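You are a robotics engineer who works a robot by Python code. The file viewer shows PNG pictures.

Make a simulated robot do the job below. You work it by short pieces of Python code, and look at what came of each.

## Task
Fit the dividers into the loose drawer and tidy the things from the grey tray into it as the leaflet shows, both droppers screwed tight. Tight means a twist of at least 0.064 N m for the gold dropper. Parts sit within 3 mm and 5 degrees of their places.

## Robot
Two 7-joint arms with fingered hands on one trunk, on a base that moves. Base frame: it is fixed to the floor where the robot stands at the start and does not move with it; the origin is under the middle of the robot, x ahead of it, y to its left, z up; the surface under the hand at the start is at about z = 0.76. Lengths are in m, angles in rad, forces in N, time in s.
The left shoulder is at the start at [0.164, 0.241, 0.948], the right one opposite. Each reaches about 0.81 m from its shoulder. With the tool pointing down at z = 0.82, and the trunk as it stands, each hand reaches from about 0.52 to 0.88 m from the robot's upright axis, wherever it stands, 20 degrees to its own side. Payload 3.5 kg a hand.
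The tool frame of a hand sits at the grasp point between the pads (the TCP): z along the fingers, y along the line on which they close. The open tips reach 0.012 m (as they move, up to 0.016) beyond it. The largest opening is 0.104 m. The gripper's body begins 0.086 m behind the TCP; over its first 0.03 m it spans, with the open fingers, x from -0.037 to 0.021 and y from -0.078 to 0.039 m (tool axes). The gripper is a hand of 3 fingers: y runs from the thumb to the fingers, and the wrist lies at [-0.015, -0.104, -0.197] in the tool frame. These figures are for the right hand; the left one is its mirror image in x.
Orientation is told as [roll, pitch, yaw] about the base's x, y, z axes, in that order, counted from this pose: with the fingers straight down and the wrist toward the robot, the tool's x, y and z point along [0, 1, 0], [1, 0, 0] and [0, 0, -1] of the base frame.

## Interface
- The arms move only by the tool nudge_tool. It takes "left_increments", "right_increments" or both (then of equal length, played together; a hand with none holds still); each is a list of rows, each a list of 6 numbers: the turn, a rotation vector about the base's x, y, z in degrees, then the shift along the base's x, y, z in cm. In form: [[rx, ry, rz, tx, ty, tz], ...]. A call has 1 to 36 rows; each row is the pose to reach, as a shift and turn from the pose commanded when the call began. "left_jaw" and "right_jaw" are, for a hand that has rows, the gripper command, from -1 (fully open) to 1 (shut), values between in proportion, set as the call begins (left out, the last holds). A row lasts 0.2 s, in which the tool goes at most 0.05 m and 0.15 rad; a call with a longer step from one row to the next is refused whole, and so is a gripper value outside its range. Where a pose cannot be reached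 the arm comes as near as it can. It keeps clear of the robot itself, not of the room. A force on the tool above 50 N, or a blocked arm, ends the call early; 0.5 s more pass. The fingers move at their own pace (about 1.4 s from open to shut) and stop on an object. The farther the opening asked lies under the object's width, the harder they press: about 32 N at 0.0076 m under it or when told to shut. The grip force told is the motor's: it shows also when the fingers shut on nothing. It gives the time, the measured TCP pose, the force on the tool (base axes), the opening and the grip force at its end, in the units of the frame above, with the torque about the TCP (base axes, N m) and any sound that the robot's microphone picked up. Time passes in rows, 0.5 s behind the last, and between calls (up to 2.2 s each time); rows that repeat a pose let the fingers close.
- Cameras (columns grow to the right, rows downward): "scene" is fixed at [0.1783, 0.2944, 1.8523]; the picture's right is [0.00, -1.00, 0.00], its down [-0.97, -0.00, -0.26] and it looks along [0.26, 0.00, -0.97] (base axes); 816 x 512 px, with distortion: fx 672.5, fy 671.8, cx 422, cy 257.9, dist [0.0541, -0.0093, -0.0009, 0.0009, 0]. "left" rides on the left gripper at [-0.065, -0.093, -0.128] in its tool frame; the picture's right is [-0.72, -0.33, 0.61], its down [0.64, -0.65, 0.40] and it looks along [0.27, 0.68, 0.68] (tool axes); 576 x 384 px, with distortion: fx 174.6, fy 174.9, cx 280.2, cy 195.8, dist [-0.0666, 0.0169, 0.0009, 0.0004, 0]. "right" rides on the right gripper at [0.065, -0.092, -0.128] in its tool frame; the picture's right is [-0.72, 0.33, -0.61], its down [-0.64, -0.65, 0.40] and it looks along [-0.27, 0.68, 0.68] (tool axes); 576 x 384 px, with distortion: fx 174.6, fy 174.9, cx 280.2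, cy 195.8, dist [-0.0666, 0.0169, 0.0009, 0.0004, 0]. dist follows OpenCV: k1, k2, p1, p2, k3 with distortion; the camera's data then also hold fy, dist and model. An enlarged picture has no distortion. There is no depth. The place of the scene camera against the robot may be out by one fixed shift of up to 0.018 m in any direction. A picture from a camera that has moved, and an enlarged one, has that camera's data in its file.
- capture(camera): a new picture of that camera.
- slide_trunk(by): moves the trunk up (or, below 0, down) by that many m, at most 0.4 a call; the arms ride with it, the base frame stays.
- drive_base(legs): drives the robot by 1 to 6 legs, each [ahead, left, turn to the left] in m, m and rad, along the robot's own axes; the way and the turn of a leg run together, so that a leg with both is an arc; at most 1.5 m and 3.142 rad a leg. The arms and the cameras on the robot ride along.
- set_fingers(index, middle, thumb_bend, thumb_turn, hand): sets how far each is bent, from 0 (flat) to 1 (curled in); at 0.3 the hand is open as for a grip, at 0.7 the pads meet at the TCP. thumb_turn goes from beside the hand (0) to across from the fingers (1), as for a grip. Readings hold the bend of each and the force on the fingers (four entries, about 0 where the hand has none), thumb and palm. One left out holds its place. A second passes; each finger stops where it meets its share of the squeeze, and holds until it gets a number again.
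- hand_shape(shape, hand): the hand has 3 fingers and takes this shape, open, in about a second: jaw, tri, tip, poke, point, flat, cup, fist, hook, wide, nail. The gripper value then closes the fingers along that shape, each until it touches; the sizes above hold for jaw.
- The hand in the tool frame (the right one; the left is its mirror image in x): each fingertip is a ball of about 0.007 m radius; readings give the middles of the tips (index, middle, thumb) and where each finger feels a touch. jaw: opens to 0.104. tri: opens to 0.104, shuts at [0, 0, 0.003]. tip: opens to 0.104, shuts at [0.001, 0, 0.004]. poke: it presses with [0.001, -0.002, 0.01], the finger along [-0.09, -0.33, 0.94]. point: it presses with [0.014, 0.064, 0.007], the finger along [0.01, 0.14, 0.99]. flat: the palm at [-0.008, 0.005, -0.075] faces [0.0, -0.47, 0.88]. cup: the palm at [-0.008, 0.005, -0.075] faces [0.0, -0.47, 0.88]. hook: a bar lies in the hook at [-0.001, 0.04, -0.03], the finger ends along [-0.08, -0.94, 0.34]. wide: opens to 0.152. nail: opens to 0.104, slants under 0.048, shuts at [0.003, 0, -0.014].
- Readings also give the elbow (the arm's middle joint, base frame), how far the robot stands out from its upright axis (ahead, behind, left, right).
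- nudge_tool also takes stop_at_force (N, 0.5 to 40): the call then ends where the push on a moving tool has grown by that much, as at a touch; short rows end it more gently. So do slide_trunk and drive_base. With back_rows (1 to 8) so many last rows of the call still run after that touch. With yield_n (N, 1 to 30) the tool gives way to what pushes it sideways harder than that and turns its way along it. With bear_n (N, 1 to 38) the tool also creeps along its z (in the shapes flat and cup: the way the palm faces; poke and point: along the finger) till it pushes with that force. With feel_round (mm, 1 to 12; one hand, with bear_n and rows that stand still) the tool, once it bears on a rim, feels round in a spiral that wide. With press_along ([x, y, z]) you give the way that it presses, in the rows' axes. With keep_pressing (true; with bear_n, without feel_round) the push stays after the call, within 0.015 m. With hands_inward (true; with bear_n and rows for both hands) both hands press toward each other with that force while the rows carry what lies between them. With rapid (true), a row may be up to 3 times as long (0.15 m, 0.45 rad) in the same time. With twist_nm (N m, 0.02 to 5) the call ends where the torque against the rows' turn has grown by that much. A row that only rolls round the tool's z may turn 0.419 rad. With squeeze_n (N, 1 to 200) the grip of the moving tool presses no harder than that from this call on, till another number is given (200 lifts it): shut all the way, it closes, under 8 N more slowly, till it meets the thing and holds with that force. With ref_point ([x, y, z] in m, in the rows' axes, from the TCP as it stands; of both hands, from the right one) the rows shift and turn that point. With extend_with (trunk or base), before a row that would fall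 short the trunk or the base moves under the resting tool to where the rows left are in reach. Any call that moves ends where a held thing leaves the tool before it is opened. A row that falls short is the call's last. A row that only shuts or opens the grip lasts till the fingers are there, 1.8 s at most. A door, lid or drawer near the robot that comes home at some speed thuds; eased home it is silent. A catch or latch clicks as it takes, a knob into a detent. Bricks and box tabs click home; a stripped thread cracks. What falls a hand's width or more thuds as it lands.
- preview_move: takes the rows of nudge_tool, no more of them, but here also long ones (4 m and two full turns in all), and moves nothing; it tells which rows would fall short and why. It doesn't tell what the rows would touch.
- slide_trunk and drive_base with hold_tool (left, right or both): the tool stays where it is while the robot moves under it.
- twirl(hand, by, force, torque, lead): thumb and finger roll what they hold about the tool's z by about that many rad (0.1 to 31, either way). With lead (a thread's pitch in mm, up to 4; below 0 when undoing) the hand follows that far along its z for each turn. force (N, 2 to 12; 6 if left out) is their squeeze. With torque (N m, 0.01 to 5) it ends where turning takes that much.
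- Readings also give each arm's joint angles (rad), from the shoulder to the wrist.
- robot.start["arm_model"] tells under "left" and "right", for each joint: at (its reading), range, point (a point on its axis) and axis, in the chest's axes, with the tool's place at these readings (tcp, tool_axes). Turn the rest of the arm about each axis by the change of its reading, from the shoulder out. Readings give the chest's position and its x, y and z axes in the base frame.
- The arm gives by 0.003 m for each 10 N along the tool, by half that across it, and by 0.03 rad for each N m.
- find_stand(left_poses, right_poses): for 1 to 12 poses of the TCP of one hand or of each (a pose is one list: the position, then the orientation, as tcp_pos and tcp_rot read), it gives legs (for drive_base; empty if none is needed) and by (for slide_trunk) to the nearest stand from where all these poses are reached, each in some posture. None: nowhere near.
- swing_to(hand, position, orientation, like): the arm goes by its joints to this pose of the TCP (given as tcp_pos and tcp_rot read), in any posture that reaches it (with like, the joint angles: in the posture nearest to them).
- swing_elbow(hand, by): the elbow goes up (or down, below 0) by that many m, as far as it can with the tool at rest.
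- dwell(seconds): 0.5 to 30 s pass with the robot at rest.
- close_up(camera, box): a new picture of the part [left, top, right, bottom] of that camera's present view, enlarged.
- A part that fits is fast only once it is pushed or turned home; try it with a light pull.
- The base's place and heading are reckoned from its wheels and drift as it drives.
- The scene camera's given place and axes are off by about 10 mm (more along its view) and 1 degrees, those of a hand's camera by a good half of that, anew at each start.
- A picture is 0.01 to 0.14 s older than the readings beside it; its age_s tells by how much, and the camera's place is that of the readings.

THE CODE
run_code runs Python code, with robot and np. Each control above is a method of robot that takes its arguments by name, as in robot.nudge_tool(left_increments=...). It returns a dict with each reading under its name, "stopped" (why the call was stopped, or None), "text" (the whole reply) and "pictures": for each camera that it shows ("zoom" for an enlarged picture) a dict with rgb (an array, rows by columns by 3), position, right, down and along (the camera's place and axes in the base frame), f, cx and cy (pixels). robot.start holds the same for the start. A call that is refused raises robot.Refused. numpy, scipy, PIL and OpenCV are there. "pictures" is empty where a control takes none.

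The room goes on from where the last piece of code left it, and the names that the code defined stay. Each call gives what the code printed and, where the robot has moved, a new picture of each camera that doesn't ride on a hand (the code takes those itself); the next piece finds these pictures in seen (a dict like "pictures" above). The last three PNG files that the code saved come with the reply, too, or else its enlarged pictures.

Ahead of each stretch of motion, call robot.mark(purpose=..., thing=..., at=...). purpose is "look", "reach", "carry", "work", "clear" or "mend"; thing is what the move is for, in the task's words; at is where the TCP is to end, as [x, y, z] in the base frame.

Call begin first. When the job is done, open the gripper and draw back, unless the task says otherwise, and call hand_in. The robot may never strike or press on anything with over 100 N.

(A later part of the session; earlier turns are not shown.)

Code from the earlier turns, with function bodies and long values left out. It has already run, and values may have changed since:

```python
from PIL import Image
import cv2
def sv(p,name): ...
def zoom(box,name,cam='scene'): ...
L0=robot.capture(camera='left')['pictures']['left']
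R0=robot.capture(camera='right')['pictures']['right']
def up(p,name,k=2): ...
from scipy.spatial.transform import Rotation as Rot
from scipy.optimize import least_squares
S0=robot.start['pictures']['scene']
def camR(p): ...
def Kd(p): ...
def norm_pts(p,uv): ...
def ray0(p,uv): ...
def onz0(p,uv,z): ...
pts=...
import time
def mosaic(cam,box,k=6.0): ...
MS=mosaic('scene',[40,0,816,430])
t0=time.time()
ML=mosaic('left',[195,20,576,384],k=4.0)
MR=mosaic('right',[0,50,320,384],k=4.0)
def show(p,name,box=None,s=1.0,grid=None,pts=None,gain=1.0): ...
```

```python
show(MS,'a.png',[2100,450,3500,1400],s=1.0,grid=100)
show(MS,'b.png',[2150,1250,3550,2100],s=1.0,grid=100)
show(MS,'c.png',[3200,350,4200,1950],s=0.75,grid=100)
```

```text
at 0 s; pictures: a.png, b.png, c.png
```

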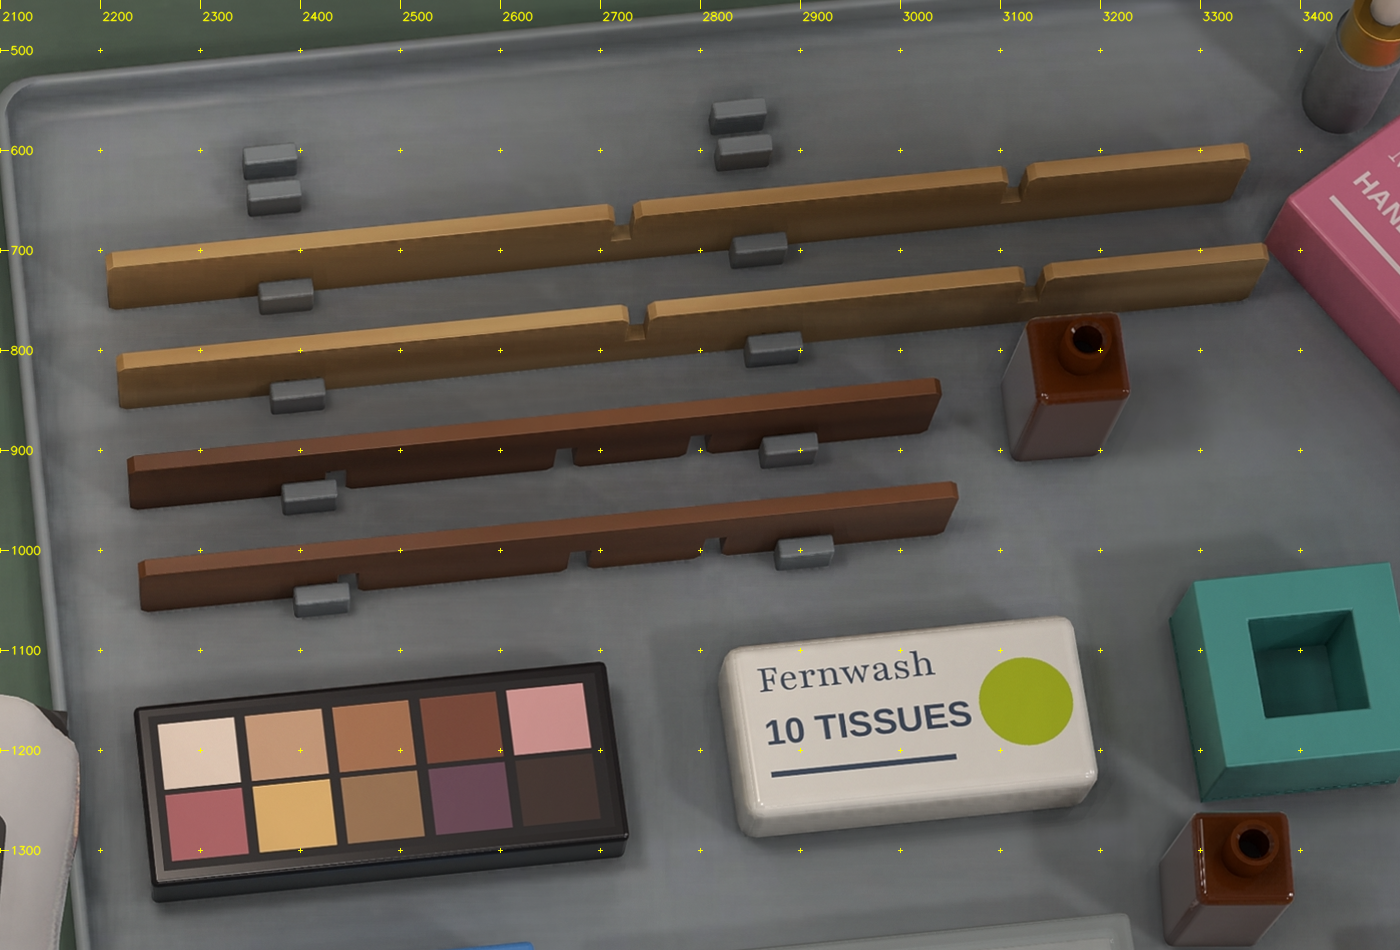

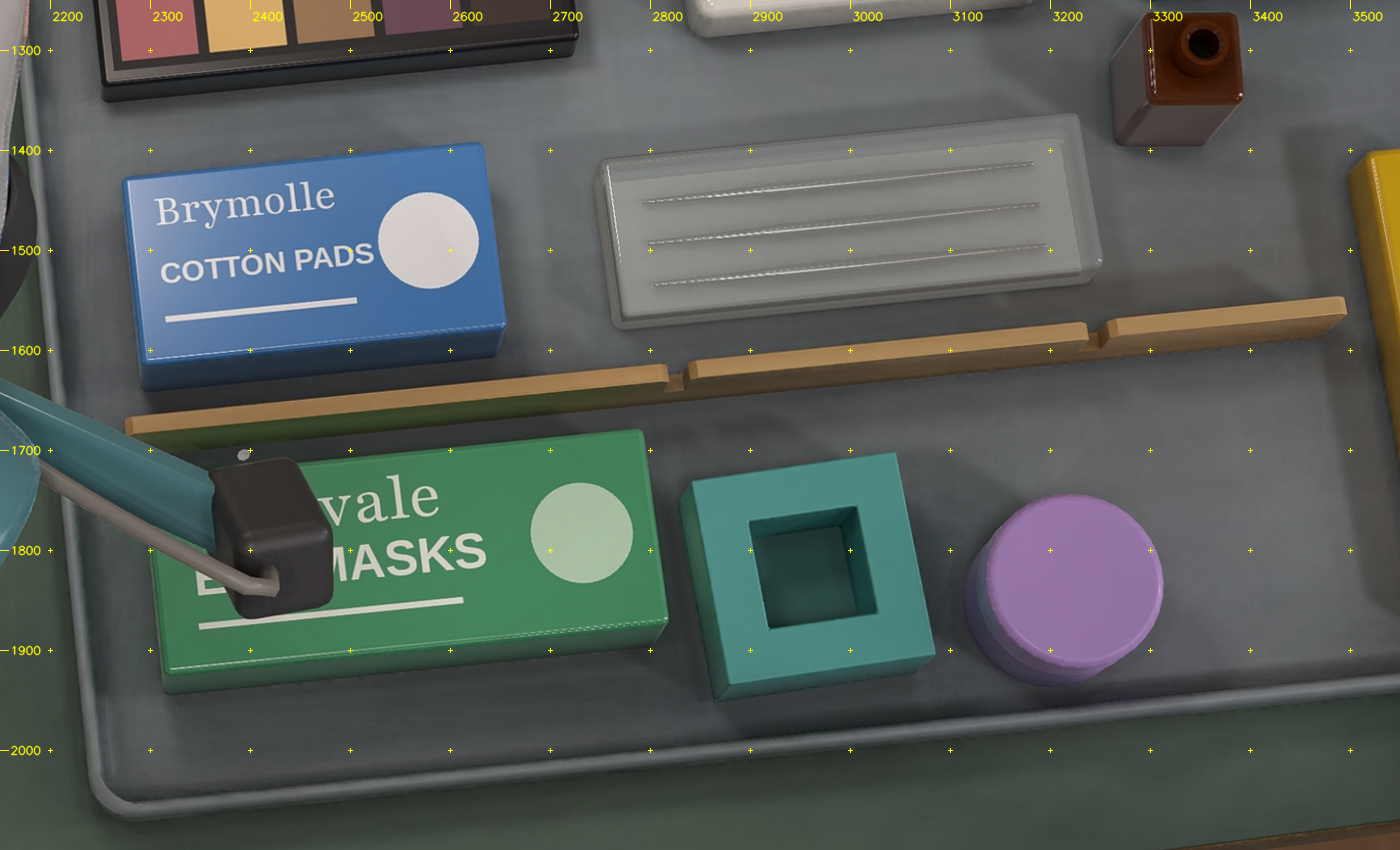

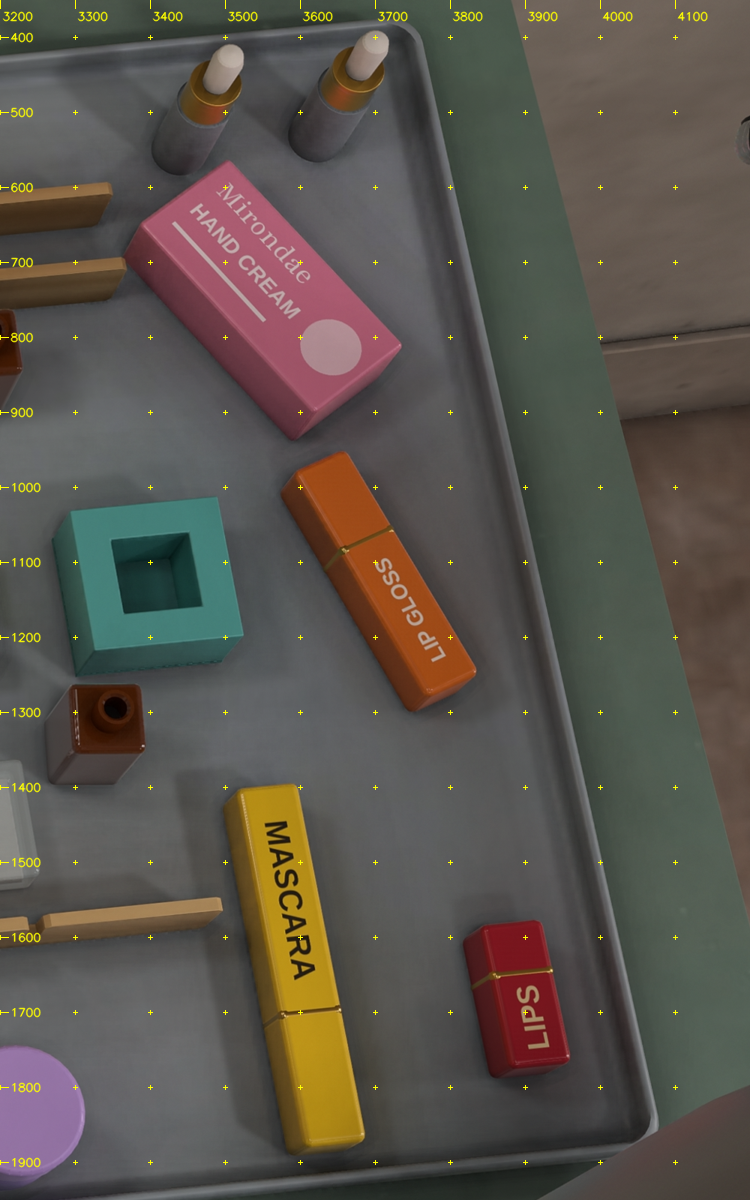

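```python
CAL={'scene':np.zeros(6),'left':np.zeros(6),'right':np.zeros(6)}
S0['cam']='scene';L0['cam']='left';R0['cam']='right'
def pose(p,cal=None):
    c=(cal or CAL)[p['cam']]
    if '_R' not in p: p['_R']=camR(p)
    R=p['_R']; o=np.array(p['position'],float)
    if 'adj' in p:
        a=p['adj']; R=R@Rot.from_rotvec(a[:3]).as_matrix().T; o=o+a[3:]
    return Rot.from_rotvec(c[:3]).as_matrix()@R, o+R.T@c[3:]
def proj(p,X,cal=None):
    R,o=pose(p,cal); X=np.array(X,float).reshape(-1,3); c=(X-o)@R.T
    x=c[:,0]/c[:,2]; y=c[:,1]/c[:,2]
    if 'dist' in p:
        k1,k2,p1,p2,k3=p['dist']; r2=x*x+y*y; g=1+k1*r2+k2*r2*r2+k3*r2**3
        x,y=x*g+2*p1*x*y+p2*(r2+2*x*x), y*g+p1*(r2+2*y*y)+2*p2*x*y
    return np.c_[p['f']*x+p['cx'],p.get('fy',p['f'])*y+p['cy']]
def ray(p,uv,cal=None):
    R,o=pose(p,cal); n=norm_pts(p,uv); v=np.c_[n,np.ones(len(n))]@R
    return o,v/np.linalg.norm(v,axis=1)[:,None]
def onz(p,uv,z):
    o,v=ray(p,uv); return o+v*((z-o[2])/v[:,2])[:,None]
def tri(obs):
    A=np.zeros((3,3));b=np.zeros(3)
    for p,uv in obs:
        o,v=ray(p,uv); v=v[0]; M=np.eye(3)-np.outer(v,v); A+=M;b+=M@o
    X=np.linalg.solve(A,b)
    e=[np.linalg.norm(np.cross(X-ray(p,uv)[0],ray(p,uv)[1][0]))*1000 for p,uv in obs]
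    return X,np.round(e,2)
d=lambda x,y:(x/0.7,y/0.7)
man=[ [(MS,(3126,1151)),(ML,d(655,310)),(MR,d(357,443))],
[(MS,(3641,813)),(ML,d(717,113)),(MR,d(646,472))],
[(MS,(2578,1490)),(ML,d(573,539))],
[(MS,(2731,1782)),(ML,d(765,592))],
[(MS,(2648,1168)),(ML,d(504,446)),(MR,d(112,300))],
[(MS,(2299,1202)),(ML,d(415,535))],
[(MS,(3294,1032)),(ML,d(674,240)),(MR,d(472,452))],
[(MS,(3489,1013)),(ML,d(738,175)),(MR,d(546,492))],
[(MS,(3522,1198)),(ML,d(833,180)),(MR,d(492,561))],
[(MS,(3325,1217)),(ML,d(755,255)),(MR,d(407,517))],
[(MS,(2841,1731)),(ML,d(791,538))],[(MS,(3045,1703)),(ML,d(882,457))],[(MS,(3085,1903)),(ML,d(1058,512))],[(MS,(2880,1935)),(ML,d(944,606))],
[(MS,(3508,425)),(ML,d(562,102)),(MR,d(686,350))],[(MS,(3702,407)),(ML,d(612,46)),(MR,d(735,387))],
[(MS,(3810,75)),(ML,d(561,66)),(MR,d(805,379))],
[(MS,(619,1291)),(ML,d(51,853))],[(MS,(1894,1096)),(ML,d(288,591))],[(MS,(2068,1948)),(ML,d(553,859))],
[(MS,(3490,1553)),(ML,d(1033,243)),(MR,d(323,706))]]
for o in man: print(*tri(o))
def BA(tracks,sig=1.5,extra=None,verbose=True):
    names=['scene','left','right']
    X0=np.array([tri(o)[0] for o in tracks])
    pics={}
    for i,o in enumerate(tracks):
        for p,uv in o: pics.setdefault(id(p),(p,[],[])); pics[id(p)][1].append(i); pics[id(p)][2].append(uv)
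    pri=np.r_[[0.012]*3,[0.012]*3,[0.006]*3,[0.004]*3,[0.006]*3,[0.004]*3]
    def f(x):
        cal={n:x[6*i:6*i+6] for i,n in enumerate(names)}; X=x[18:].reshape(-1,3)
        r=[((proj(p,X[ii],cal)-np.array(uv))/sig).ravel() for p,ii,uv in pics.values()]
        if extra: r.append(extra(cal,X))
        return np.concatenate(r+[x[:18]/pri])
    x0=np.r_[np.concatenate([CAL[n] for n in names]),X0.ravel()]
    s=least_squares(f,x0,x_scale=0.001,loss='soft_l1',f_scale=2.0)
    for i,n in enumerate(names): CAL[n]=s.x[6*i:6*i+6].copy()
    if verbose: print({n:(np.degrees(c[:3]).round(2),(c[3:]*1000).round(1)) for n,c in CAL.items()}, 'rms',np.sqrt(np.mean(s.fun**2))*sig)
    return s.x[18:].reshape(-1,3)
X=BA(man,2.0)
for o in man: print(*tri(o))
```

```text
[0.5718 0.0786 0.8065] [19.05 13.01  7.72]
[ 0.6758 -0.0697  0.8053] [21.49 10.62 11.89]
[0.5134 0.213  0.6925] [11.38 11.38]
[0.4242 0.1555 0.6515] [3.16 3.16]
[0.5641 0.2088 0.8074] [17.8  15.23  4.21]
[0.5571 0.3017 0.7964] [15.15 15.15]
[0.6064 0.0313 0.8086] [19.56 12.18  8.87]
[ 0.6134 -0.0228  0.8077] [20.1  11.   10.37]
[ 0.5586 -0.0287  0.8075] [19.08 10.58  9.92]
[0.5529 0.026  0.8075] [19.55 12.13  8.92]
[0.4362 0.1251 0.6791] [0.97 0.97]
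[0.437  0.0717 0.7179] [0.04 0.04]
[0.3724 0.0672 0.7334] [3.53 3.53]
[0.3648 0.1233 0.7137] [5.57 5.57]
[ 0.7707 -0.0258  0.8495] [22.4  12.56 11.01]
[ 0.7795 -0.0809  0.8464] [22.82 11.44 12.27]
[ 0.9425 -0.1529  0.7679] [25.81 12.86 13.47]
[0.5059 0.7285 0.8497] [10.48 10.48]
[0.5614 0.4056 0.8494] [14.59 14.59]
[0.3344 0.3428 0.9087] [0.55 0.55]
[ 0.4602 -0.0173  0.7993] [16.5  8.7  9.1]
{'scene': (array([0.23, 1.18, 1.01]), array([-3.3,  1.3, -1.3])), 'left': (array([-0.26, -0.08, -0.15]), array([-0.5, -1. , -0.6])), 'right': (array([ 0.04, -0.07,  0.14]), array([-0.9,  0.6,  0.7]))} rms 2.026054178939145
[0.573  0.0871 0.8005] [0.5  0.16 0.44]
[ 0.6737 -0.0588  0.8066] [0.26 0.43 0.61]
[0.4715 0.2384 0.8052] [0.7 0.7]
[0.3925 0.1969 0.8018] [0.04 0.04]
[0.5672 0.2189 0.7961] [0.69 0.52 0.28]
[0.5556 0.3148 0.7947] [0.16 0.16]
[0.6071 0.04   0.8046] [0.21 0.1  0.24]
[ 0.6129 -0.0134  0.8065] [0.18 0.17 0.35]
[ 0.5579 -0.0193  0.807 ] [0.42 0.9  1.3 ]
[0.5532 0.0345 0.804 ] [0.78 0.94 0.46]
[0.4076 0.1672 0.7988] [0. 0.]
[0.4158 0.1131 0.8004] [0.07 0.07]
[0.362  0.1042 0.8012] [0.1 0.1]
[0.3532 0.1575 0.7979] [0.17 0.17]
[ 0.77   -0.0156  0.8479] [0.27 0.5  0.35]
[ 0.7763 -0.0693  0.8476] [0.53 0.11 0.53]
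[ 0.9358 -0.1383  0.772 ] [0.63 0.3  0.45]
[0.5134 0.7686 0.8219] [1.2 1.2]
[0.5747 0.4259 0.821 ] [0.15 0.15]
[0.343  0.3693 0.7943] [3.47 3.47]
[ 0.4599 -0.0086  0.7987] [1.02 0.46 0.63]
at 0 s; pictures: none, as the robot has not moved
```

```python
def ortho(p,c,half,res=0.00025,yaw=0.0,ax=None):
    # picture: up = ahead (turned by yaw), right = -y
    hx,hy=(half,half) if np.isscalar(half) else half   # hx across (cols), hy along (rows)
    nx,ny=int(round(hx/res)),int(round(hy/res))
    if ax is None:
        er=np.array([np.sin(yaw),-np.cos(yaw),0]); ed=np.array([-np.cos(yaw),-np.sin(yaw),0])
    else: er,ed=ax
    gx,gy=np.meshgrid(np.arange(-nx,nx+1)*res,np.arange(-ny,ny+1)*res)
    P=np.array(c)+gx[...,None]*er+gy[...,None]*ed
    uv=proj(p,P.reshape(-1,3)).reshape(gx.shape+(2,)).astype(np.float32)
    im=cv2.remap(np.asarray(p['rgb']).astype(np.uint8),uv[...,0],uv[...,1],cv2.INTER_CUBIC)
    return im,er,ed
def pmatch(pa,pb,X,half=0.007,search=0.003,res=0.0002,blur=0.0006,ax=None):
    a,er,ed=ortho(pa,X,half,res,ax=ax); b,_,_=ortho(pb,X,half+search,res,ax=ax)
    a=cv2.GaussianBlur(a.astype(np.float32),(0,0),blur/res); b=cv2.GaussianBlur(b.astype(np.float32),(0,0),blur/res)
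    m=cv2.matchTemplate(b,a,cv2.TM_CCOEFF_NORMED); _,sc,_,(i,j)=cv2.minMaxLoc(m)
    if i in(0,m.shape[1]-1) or j in (0,m.shape[0]-1): return None,0
    Z=m[j-1:j+2,i-1:i+2].astype(float)
    g=np.array([Z[1,2]-Z[1,0],Z[2,1]-Z[0,1]])/2
    H=np.array([[Z[1,2]+Z[1,0]-2*Z[1,1],(Z[2,2]+Z[0,0]-Z[0,2]-Z[2,0])/4],[0,Z[2,1]+Z[0,1]-2*Z[1,1]]]);H[1,0]=H[0,1]
    try: dd=-np.linalg.solve(H,g)
    except: return None,0
    if np.abs(dd).max()>1.5: return None,0
    n=(m.shape[0]-1)/2
    Xb=np.array(X)+((i+dd[0]-n)*er+(j+dd[1]-n)*ed)*res
    return proj(pb,Xb)[0],sc
groups={
'tissue':(0.8005,[(2890,1125),(2990,1118),(2900,1180),(3030,1168),(3126,1151),(2880,1215),(3050,1200)],[ML,MR]),
'pink':(0.8066,[(3505,612),(3590,710),(3480,645),(3580,755),(3641,813)],[ML,MR]),
'blue':(0.8052,[(2330,1460),(2450,1448),(2340,1520),(2480,1505),(2578,1490),(2500,1548)],[ML]),
'green':(0.8018,[(2520,1752),(2570,1748),(2540,1808),(2610,1800),(2731,1782),(2605,1848),(2360,1875)],[ML]),
'pal':(0.7955,[(2346,1232),(2433,1223),(2520,1214),(2608,1205)],[ML,MR]),
'masc':(0.797,[(3568,1470),(3582,1530),(3598,1590),(3603,1635)],[ML,MR]),
'gloss':(0.797,[(3715,1115),(3745,1165),(3772,1210)],[ML,MR]),
'lips':(0.798,[(3905,1680),(3915,1730)],[MR]),
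}
def mk_tracks():
    tr=[];gid=[]
    for g,(z,uvs,ps) in groups.items():
        for uv in uvs:
            Xp=onz(MS,uv,z)[0]; o=[(MS,np.array(uv,float))]
            for pb in ps:
                q,sc=pmatch(MS,pb,Xp,half=(0.016 if uv in[(3126,1151),(3641,813),(2578,1490),(2731,1782)] else 0.006),search=0.005)
                if q is not None and sc>0.8: o.append((pb,q))
            if len(o)>1: tr.append(o);gid.append(g)
    return tr,gid
tr,gid=mk_tracks()
for o,g in zip(tr,gid): print(g,len(o),*tri(o))
```

```text
tissue 3 [0.5798 0.1523 0.8003] [0.86 0.42 0.63]
tissue 3 [0.5824 0.1245 0.8001] [0.82 0.39 0.56]
tissue 3 [0.5637 0.1498 0.8001] [0.9  0.42 0.68]
tissue 3 [0.5679 0.1138 0.7999] [0.78 0.38 0.5 ]
tissue 3 [0.5736 0.0871 0.7994] [0.8  0.39 0.47]
tissue 3 [0.5537 0.1552 0.7993] [0.79 0.49 0.37]
tissue 3 [0.5587 0.1085 0.7997] [0.79 0.42 0.44]
pink 3 [ 0.7354 -0.0245  0.8071] [0.44 0.13 0.39]
pink 3 [ 0.7052 -0.0467  0.807 ] [0.38 0.14 0.3 ]
pink 3 [ 0.7251 -0.0169  0.807 ] [0.48 0.13 0.42]
pink 3 [ 0.6914 -0.0431  0.8069] [0.41 0.16 0.31]
pink 3 [ 0.6739 -0.059   0.8068] [0.37 0.16 0.26]
blue 2 [0.475  0.3055 0.8159] [0.73 0.73]
blue 2 [0.4804 0.2735 0.8119] [0.89 0.89]
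blue 2 [0.4578 0.3025 0.8182] [0.78 0.78]
blue 2 [0.4653 0.2653 0.8104] [0.97 0.97]
blue 2 [0.4711 0.2387 0.807 ] [0.89 0.89]
blue 2 [0.4542 0.2597 0.8082] [0.94 0.94]
green 2 [0.4039 0.252  0.7827] [0.42 0.42]
green 2 [0.4036 0.2389 0.7909] [0.42 0.42]
green 2 [0.3878 0.2466 0.7849] [0.03 0.03]
green 2 [0.3889 0.2283 0.793 ] [0.15 0.15]
green 2 [0.3931 0.1967 0.8   ] [0.22 0.22]
green 2 [0.3755 0.2297 0.7938] [0.06 0.06]
green 2 [0.3652 0.2959 0.8052] [1.23 1.23]
pal 2 [0.5461 0.3023 0.7971] [0.58 0.58]
pal 2 [0.5495 0.2784 0.7966] [0.64 0.64]
pal 2 [0.553  0.2543 0.7956] [0.69 0.69]
pal 3 [0.5566 0.2301 0.7952] [0.95 0.6  0.79]
masc 3 [ 0.4841 -0.0297  0.7982] [0.39 0.04 0.41]
masc 3 [ 0.4673 -0.0325  0.7981] [0.35 0.11 0.44]
masc 2 [ 0.4508 -0.0358  0.798 ] [0.42 0.42]
masc 2 [ 0.4384 -0.0364  0.7979] [0.43 0.43]
gloss 3 [ 0.5867 -0.076   0.7995] [0.28 0.01 0.28]
gloss 3 [ 0.5722 -0.0832  0.7995] [0.29 0.02 0.3 ]
gloss 3 [ 0.5592 -0.0896  0.7994] [0.3  0.04 0.34]
lips 2 [ 0.4278 -0.1158  0.7971] [0.54 0.54]
lips 2 [ 0.4142 -0.1174  0.7969] [0.57 0.57]
at 0 s; pictures: none, as the robot has not moved
```

```python
def run_ba():
    tr,gid=mk_tracks(); n=len(tr)
    allt=tr+[man[i] for i in (6,7,8,9,10,11,12,13,14,15,16,17,18)]
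    g2=gid+['teal']*8+['drop']*2+['tab']+['dr']*2
    def extra(cal,X):
        r=[]
        for g in set(g2):
            ii=[i for i,a in enumerate(g2) if a==g]
            r.append((X[ii,2]-X[ii,2].mean())/0.0001)
        return np.concatenate(r)
    X=BA(allt,0.7,extra)
    for g in dict.fromkeys(g2):
        ii=[i for i,a in enumerate(g2) if a==g]; print(g,round(X[ii,2].mean(),4),np.round([tri(allt[i])[1].max() for i in ii],2))
        if g in groups: groups[g]=(X[ii,2].mean(),)+groups[g][1:]
    return allt,g2,X
for _ in range(2): T0,G0,X0=run_ba()
```

```text
{'scene': (array([0.33, 0.93, 0.89]), array([-8.8, -0.4, -4.1])), 'left': (array([-0.16,  0.01, -0.21]), array([ 1.6, -1.1, -1.1])), 'right': (array([ 0.39, -0.21,  0.45]), array([-1.1, -0.9,  0.5]))} rms 0.5360092526022987
tissue 0.7971 [0.12 0.11 0.19 0.08 0.17 0.15 0.09]
pink 0.8036 [0.16 0.16 0.19 0.18 0.18]
blue 0.8067 [0.   0.   0.01 0.03 0.01 0.01]
green 0.8078 [0.01 0.02 0.01 0.01 0.01 0.03 0.07]
pal 0.792 [0.02 0.02 0.   0.17]
masc 0.7957 [0.06 0.04 0.02 0.03]
gloss 0.7962 [0.09 0.1  0.12]
lips 0.795 [0.04 0.04]
teal 0.8029 [0.44 0.29 1.57 0.75 0.28 0.3  0.03 0.31]
drop 0.8444 [0.72 0.78]
tab 0.7672 [0.38]
dr 0.8185 [0.29 0.01]
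{'scene': (array([0.33, 0.94, 0.89]), array([-8.8, -0.4, -4.1])), 'left': (array([-0.16,  0.01, -0.21]), array([ 1.6, -1.1, -1.1])), 'right': (array([ 0.4 , -0.21,  0.46]), array([-1.1, -0.9,  0.5]))} rms 0.5352958253848653
tissue 0.7971 [0.12 0.11 0.18 0.08 0.17 0.14 0.09]
pink 0.8036 [0.16 0.16 0.19 0.18 0.17]
blue 0.8066 [0.01 0.01 0.02 0.03 0.01 0.  ]
green 0.8078 [0.01 0.03 0.01 0.01 0.01 0.02 0.06]
pal 0.792 [0.02 0.02 0.01 0.17]
masc 0.7957 [0.06 0.04 0.02 0.03]
gloss 0.7962 [0.1  0.1  0.12]
lips 0.795 [0.04 0.04]
teal 0.8029 [0.44 0.29 1.57 0.75 0.29 0.3  0.03 0.31]
drop 0.8444 [0.72 0.78]
tab 0.7672 [0.38]
dr 0.8185 [0.29 0.  ]
at 0 s; pictures: none, as the robot has not moved
```

```python
show(MS,'a.png',[560,1050,2000,1750],s=1.0,grid=100)
show(MS,'b.png',[560,1500,1160,2300],s=1.4,grid=100)
MLd=mosaic('left',[205,225,395,384],k=6.0)
show(MLd,'c.png',s=1.1,grid=100,gain=1.4)
```

```text
at 0 s; pictures: a.png, b.png, c.png
```

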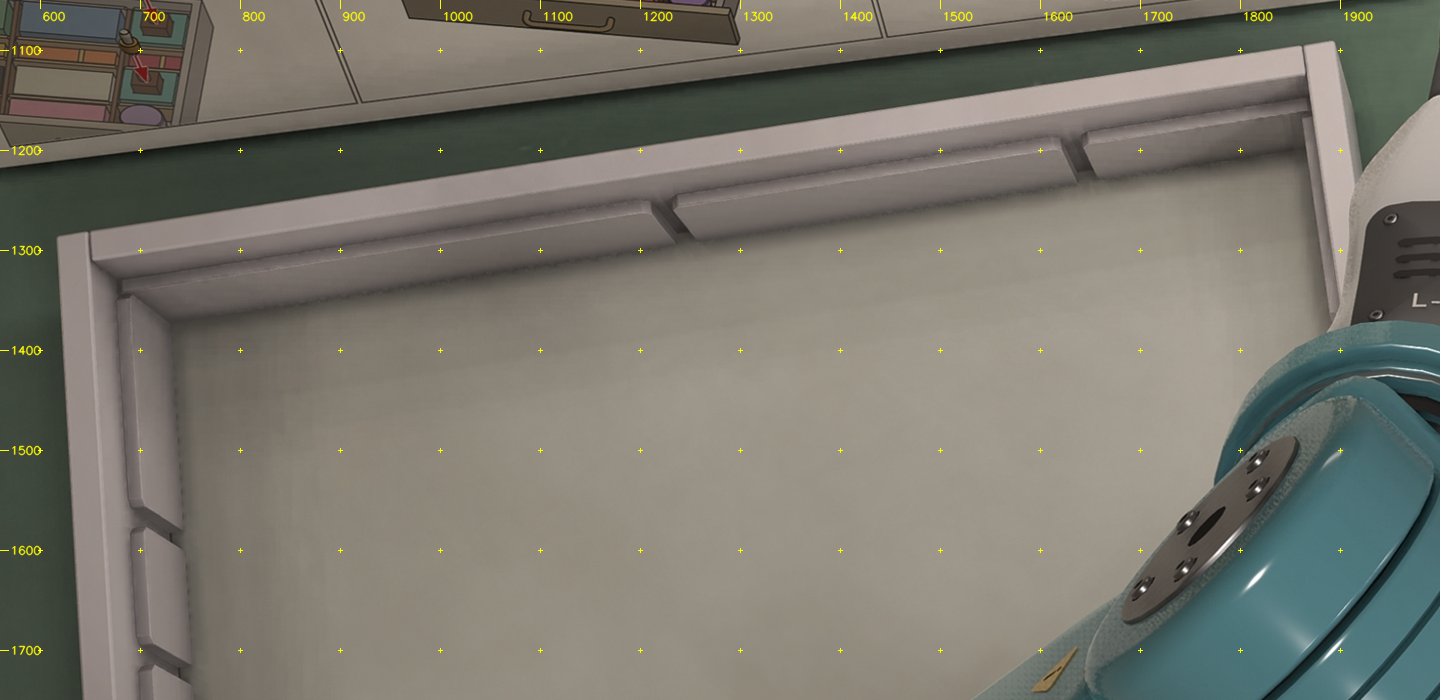

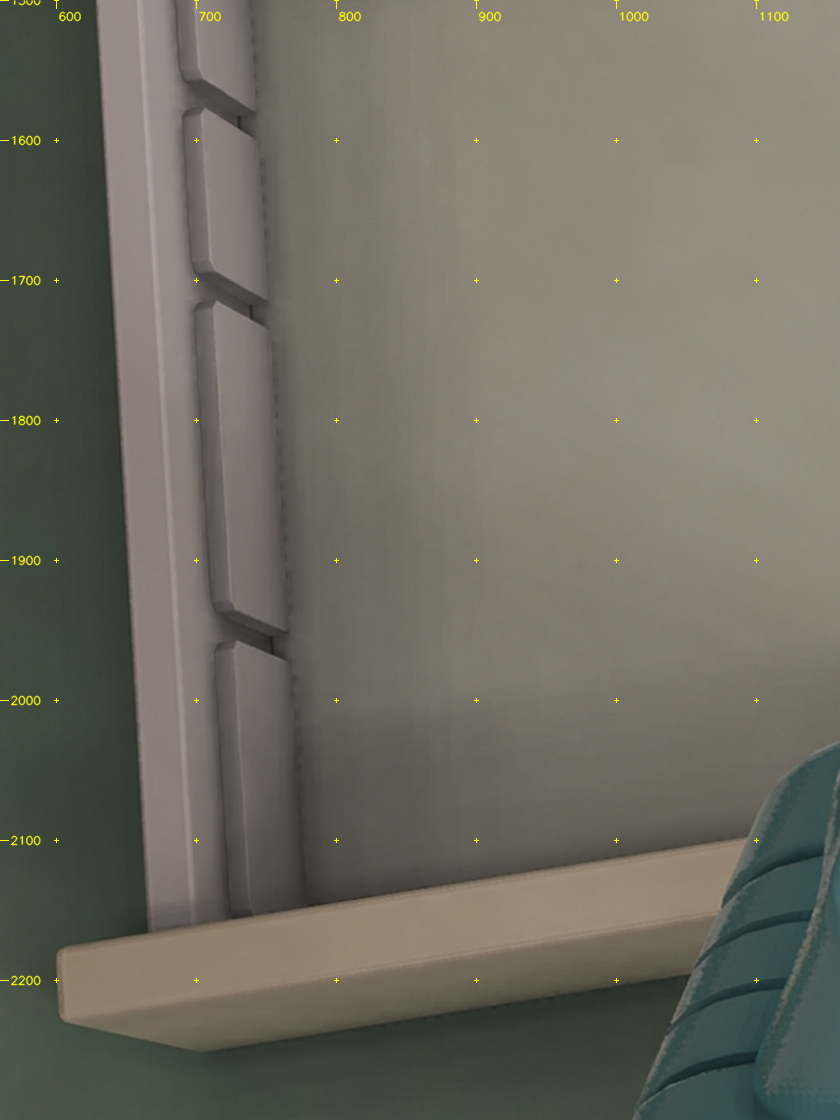

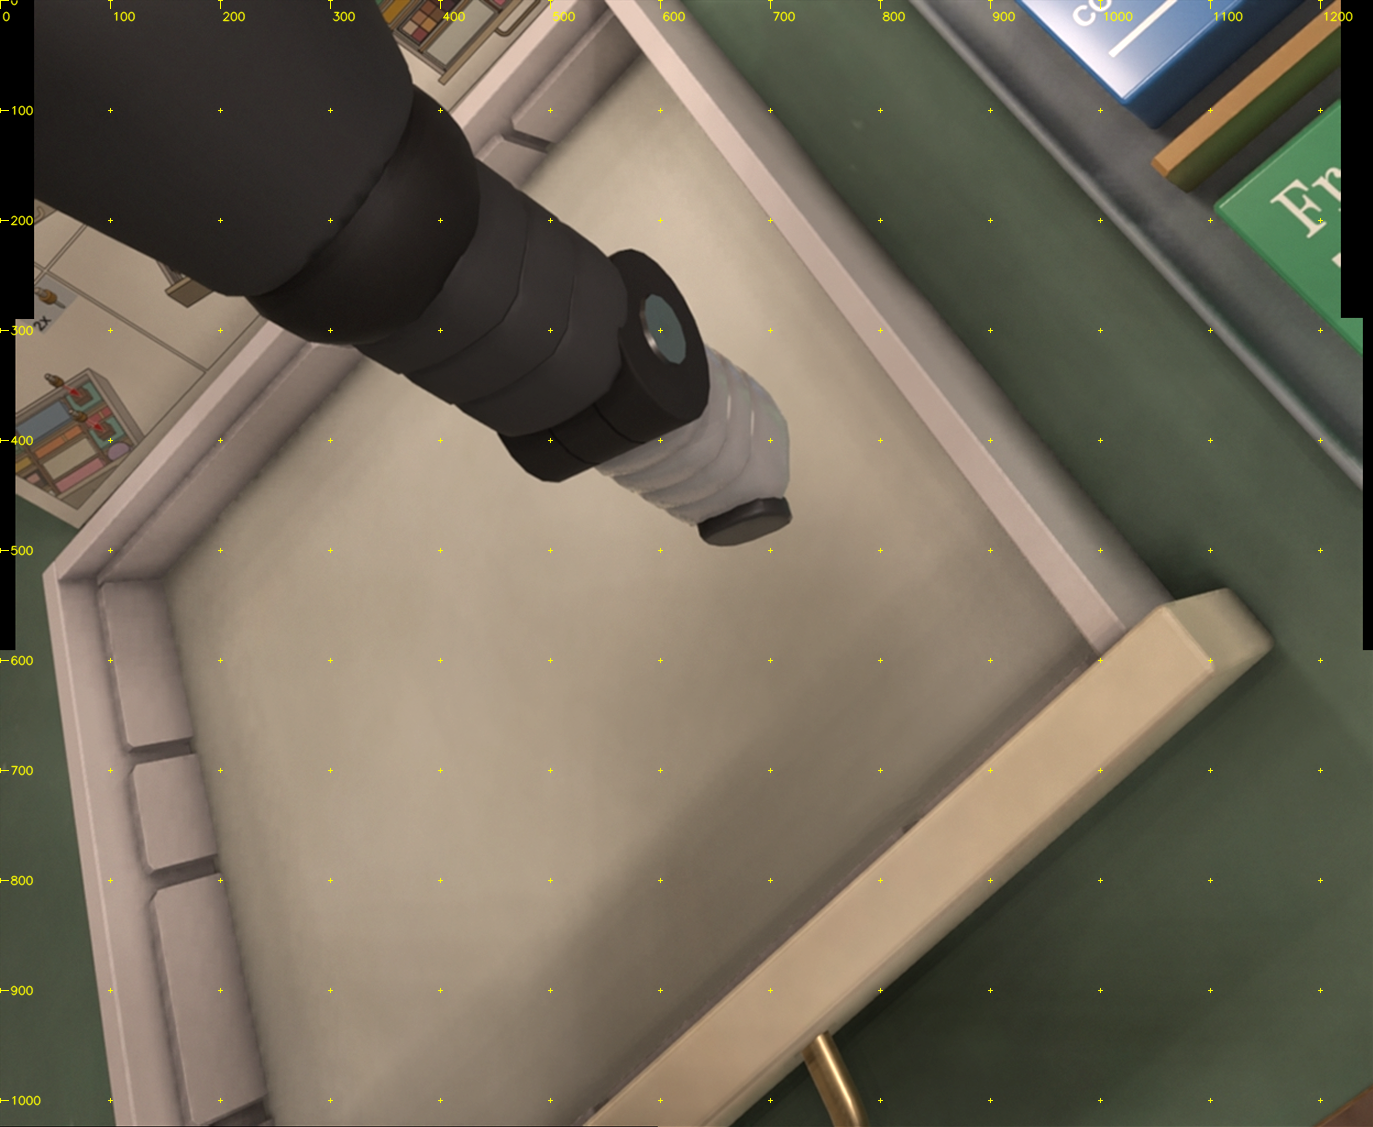

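```python
e=lambda x,y:(x/1.1,y/1.1)
b=lambda x,y:(560+x/1.4,1500+y/1.4)
P={'BLo':[(MS,(617,1287)),(MLd,e(43,573))],
'BLi':[(MS,(652,1311)),(MLd,e(62,581))],
'floorBL':[(MS,(733,1373)),(MLd,e(162,578))],
's1 back bot':[(MS,b(256,112)),(MLd,e(193,738))],
's1 front bot':[(MS,b(256,139)),(MLd,e(196,754))],
's1 front top':[(MS,b(203,109)),(MLd,e(137,765))],
's1 back top':[(MS,b(202,80)),(MLd,e(132,747))],
's2 back bot':[(MS,b(268,302)),(MLd,e(217,856))],
's2 front bot':[(MS,b(269,328)),(MLd,e(220,874))],
's2 front top':[(MS,b(216,301)),(MLd,e(159,889))],
's3 back bot':[(MS,b(288,631)),(MLd,e(265,1098))],
's3 back top':[(MS,b(235,611)),(MLd,e(197,1125))],
'bs2 right top':[(MS,(1645,1192)),(MLd,e(514,133))],
'bs2 right bot':[(MS,(1658,1228)),(MLd,e(553,143))],
'BRo':[(MS,(1894,1092)),(ML,d(288,591))],
'front R top back':[(MS,(2062,1946)),(MLd,e(1163,606))],
}
for k,o in P.items(): print(k,*tri(o))
show(MS,'a.png',[1700,1900,2150,2130],s=2,grid=50)
show(MS,'b.png',[1150,1130,1750,1330],s=2.4,grid=50)
```

```text
BLo [0.5147 0.7712 0.8208] [0.15 0.15]
BLi [0.5082 0.7618 0.8187] [0.34 0.34]
floorBL [0.5044 0.7557 0.7753] [0.01 0.01]
s1 back bot [0.4441 0.7458 0.7755] [0.31 0.31]
s1 front bot [0.4387 0.7452 0.7753] [0.27 0.27]
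s1 front top [0.4384 0.7454 0.8018] [0.06 0.06]
s1 back top [0.4441 0.7457 0.8031] [0.25 0.25]
s2 back bot [0.4057 0.7388 0.7757] [0.27 0.27]
s2 front bot [0.4004 0.7378 0.776 ] [0.33 0.33]
s2 front top [0.4006 0.7384 0.8016] [0.07 0.07]
s3 back bot [0.3405 0.7268 0.7766] [0.37 0.37]
s3 back top [0.3408 0.7271 0.8029] [0.24 0.24]
bs2 right top [0.5516 0.4975 0.8023] [1.44 1.44]
bs2 right bot [0.55   0.4965 0.7802] [0.01 0.01]
BRo [0.579  0.4279 0.8134] [0.33 0.33]
front R top back [0.3402 0.3722 0.8294] [0.05 0.05]
at 0 s; pictures: a.png, b.png
```

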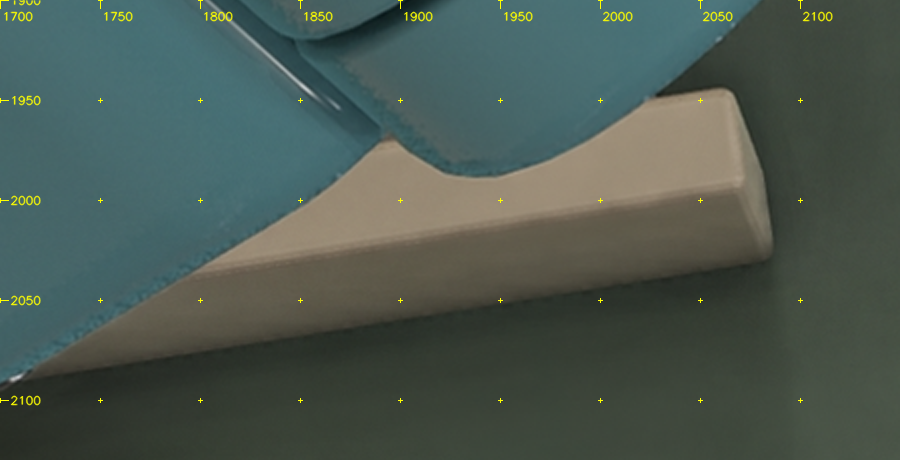

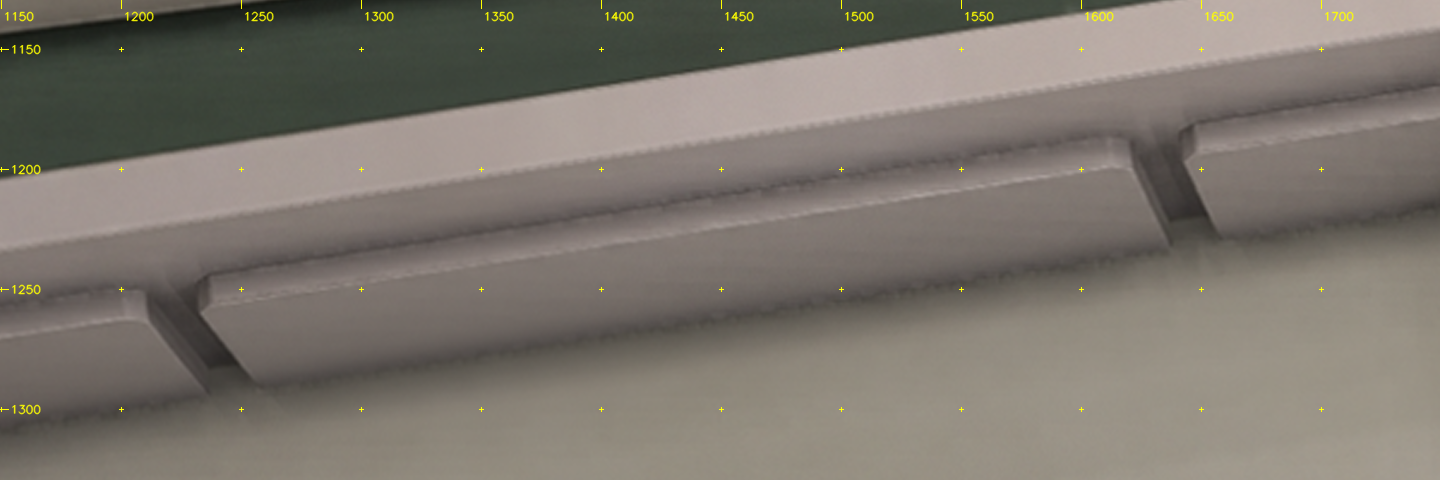

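```python
def below(p,X,uv):
    s=least_squares(lambda z:(proj(p,[X[0],X[1],z[0]])[0]-uv),[X[2]-0.02]); return s.x[0],np.round(s.fun,1)
for nm,top,z,bot in [('teal1',(3325,1217),0.8029,(3302,1251)),('teal2',(2880,1935),0.8029,(2866,1951)),('teal2b',(2841,1731),0.8029,(2829,1751)),('blue',(2658,1575),0.8066,(2646,1606)),('green',(2818,1873),0.8078,(2806,1895))]:
    print(nm,below(MS,onz(MS,top,z)[0],np.array(bot)))
show(MS,'a.png',[2180,660,2480,1090],s=2.5,grid=50)
show(MS,'b.png',[2950,560,3420,1010],s=2.5,grid=50)
show(MR,'c.png',[560,440,900,620],s=4,grid=50)
```

```text
teal1 (np.float64(0.7747660006216033), array([-1. , -0.7]))
teal2 (np.float64(0.7755889928409687), array([0.4, 0.3]))
teal2b (np.float64(0.7768733334533795), array([0.1, 0.1]))
blue (np.float64(0.7713077499102369), array([1.7, 0.5]))
green (np.float64(0.7760832820677781), array([-2. , -1.4]))
at 0 s; pictures: a.png, b.png, c.png
```

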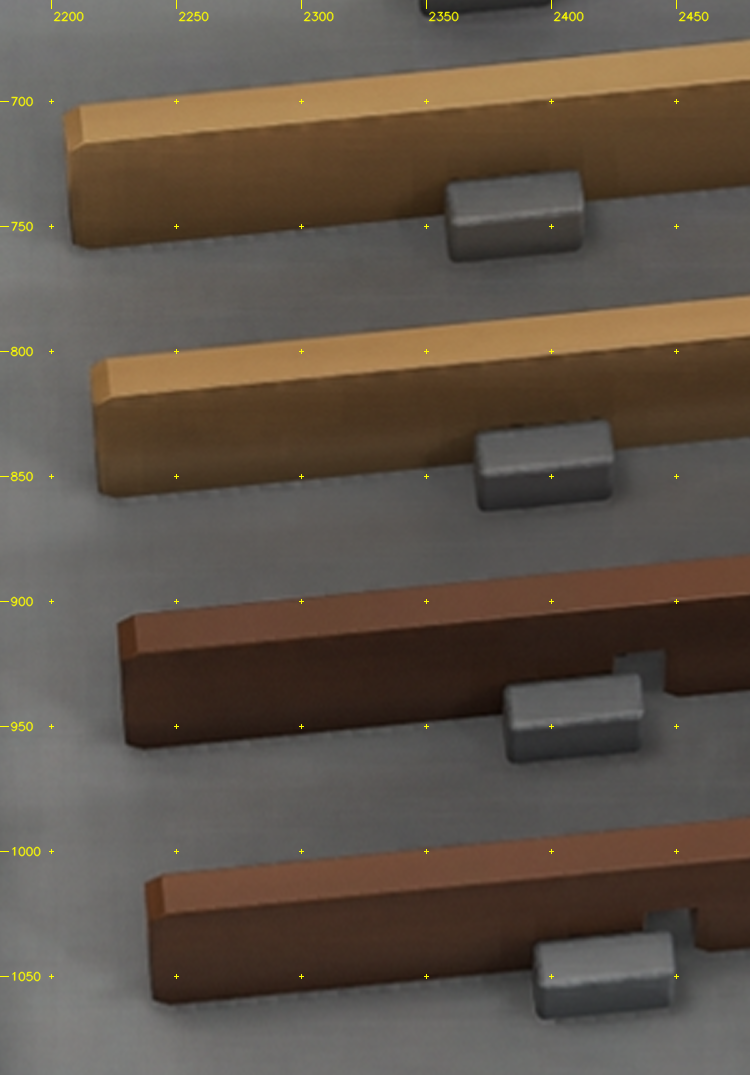

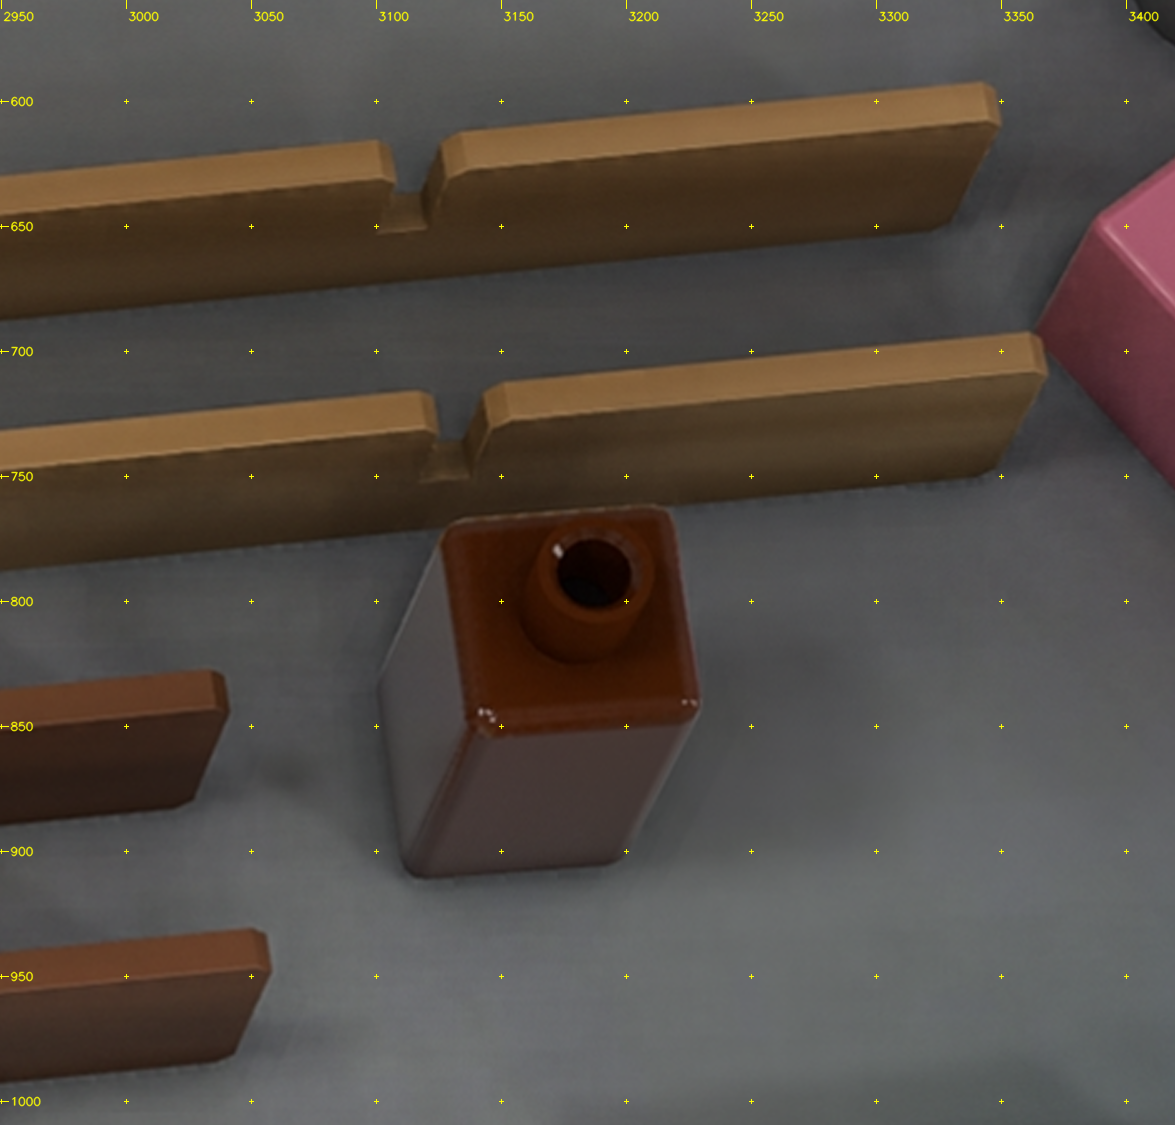

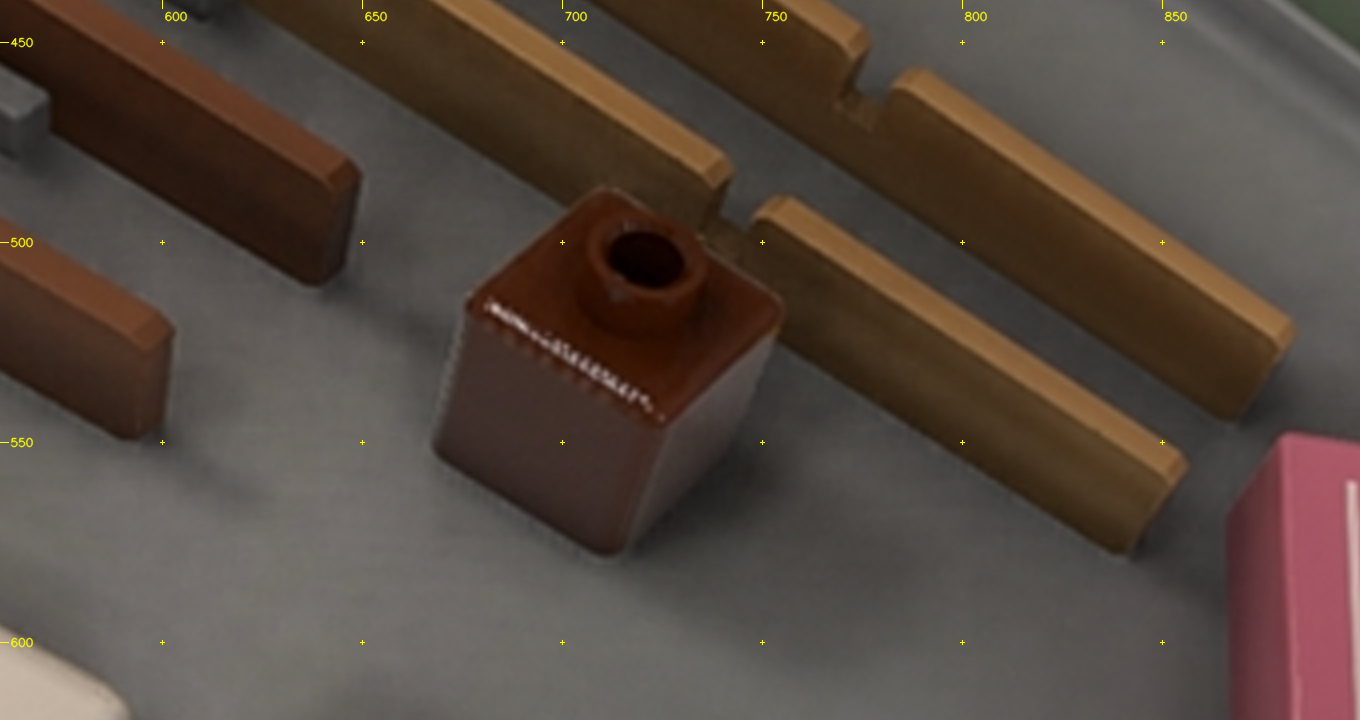

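```python
b=lambda x,y:(2950+x/2.5,560+y/2.5); c=lambda x,y:(560+x/4,440+y/4); a=lambda x,y:(2180+x/2.5,660+y/2.5)
P={'A R top far':[(MS,b(984,82)),(MR,c(1287,314))],'A R top near':[(MS,b(988,120)),(MR,c(1266,335))],
'B R top far':[(MS,b(1029,331)),(MR,c(1177,449))],'B R top near':[(MS,b(1034,369)),(MR,c(1156,470))],
'S1 R top far':[(MS,b(211,669)),(MR,c(348,155))],'S1 R top near':[(MS,b(215,708)),(MR,c(323,180))],
'S2 R top far':[(MS,b(253,928)),(MR,c(160,309))],'S2 R top near':[(MS,b(257,967)),(MR,c(133,336))],
'A R bot':[(MS,b(935,231)),(MR,c(1222,421))],'S2 R bot':[(MS,b(217,1063)),(MR,c(119,440))],
'neck':[(MS,b(595,570)),(MR,c(646,257))],'bottle FR top':[(MS,b(693,710)),(MR,c(665,420))],'bottle FR bot':[(MS,b(620,860)),(MR,c(609,555))]}
for k,o in P.items(): print(k,*tri(o))
zt=0.7975
for k,uv in {'A L far':a(81,104),'A L near':a(84,142),'B L far':a(108,358),'B L near':a(112,398),'S1 L far':a(135,613),'S1 L near':a(139,653),'S2 L far':a(163,873),'S2 L near':a(166,914)}.items(): print(k,onz(MS,uv,zt)[0])
im,_,_=ortho(MS,[0.58,0.1,0.80],(0.27,0.25),0.0004,yaw=0); Image.fromarray(im).save('a.png')
```

```text
A R top far [0.742  0.0193 0.8039] [0.18 0.18]
A R top near [0.7372 0.0191 0.8033] [0.12 0.12]
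B R top far [0.7113 0.0154 0.8028] [0.11 0.11]
B R top near [0.7064 0.0152 0.8029] [0.04 0.04]
S1 R top far [0.6684 0.1095 0.8021] [0.18 0.18]
S1 R top near [0.6642 0.109  0.8009] [0.16 0.16]
S2 R top far [0.6372 0.1056 0.8017] [0.26 0.26]
S2 R top near [0.633  0.1051 0.8004] [0.27 0.27]
A R bot [0.7384 0.018  0.7747] [0.27 0.27]
S2 R bot [0.6324 0.1051 0.7742] [0.22 0.22]
neck [0.669  0.0715 0.8274] [0. 0.]
bottle FR top [0.6591 0.0581 0.814 ] [0.5 0.5]
bottle FR bot [0.6579 0.0582 0.7756] [0.46 0.46]
A L far [0.7062 0.3432 0.7975]
A L near [0.7015 0.3428 0.7975]
B L far [0.6746 0.3394 0.7975]
B L near [0.6696 0.3388 0.7975]
S1 L far [0.6432 0.3356 0.7975]
S1 L near [0.6383 0.335  0.7975]
S2 L far [0.6117 0.3317 0.7975]
S2 L near [0.6067 0.3313 0.7975]
at 0 s; pictures: a.png
```

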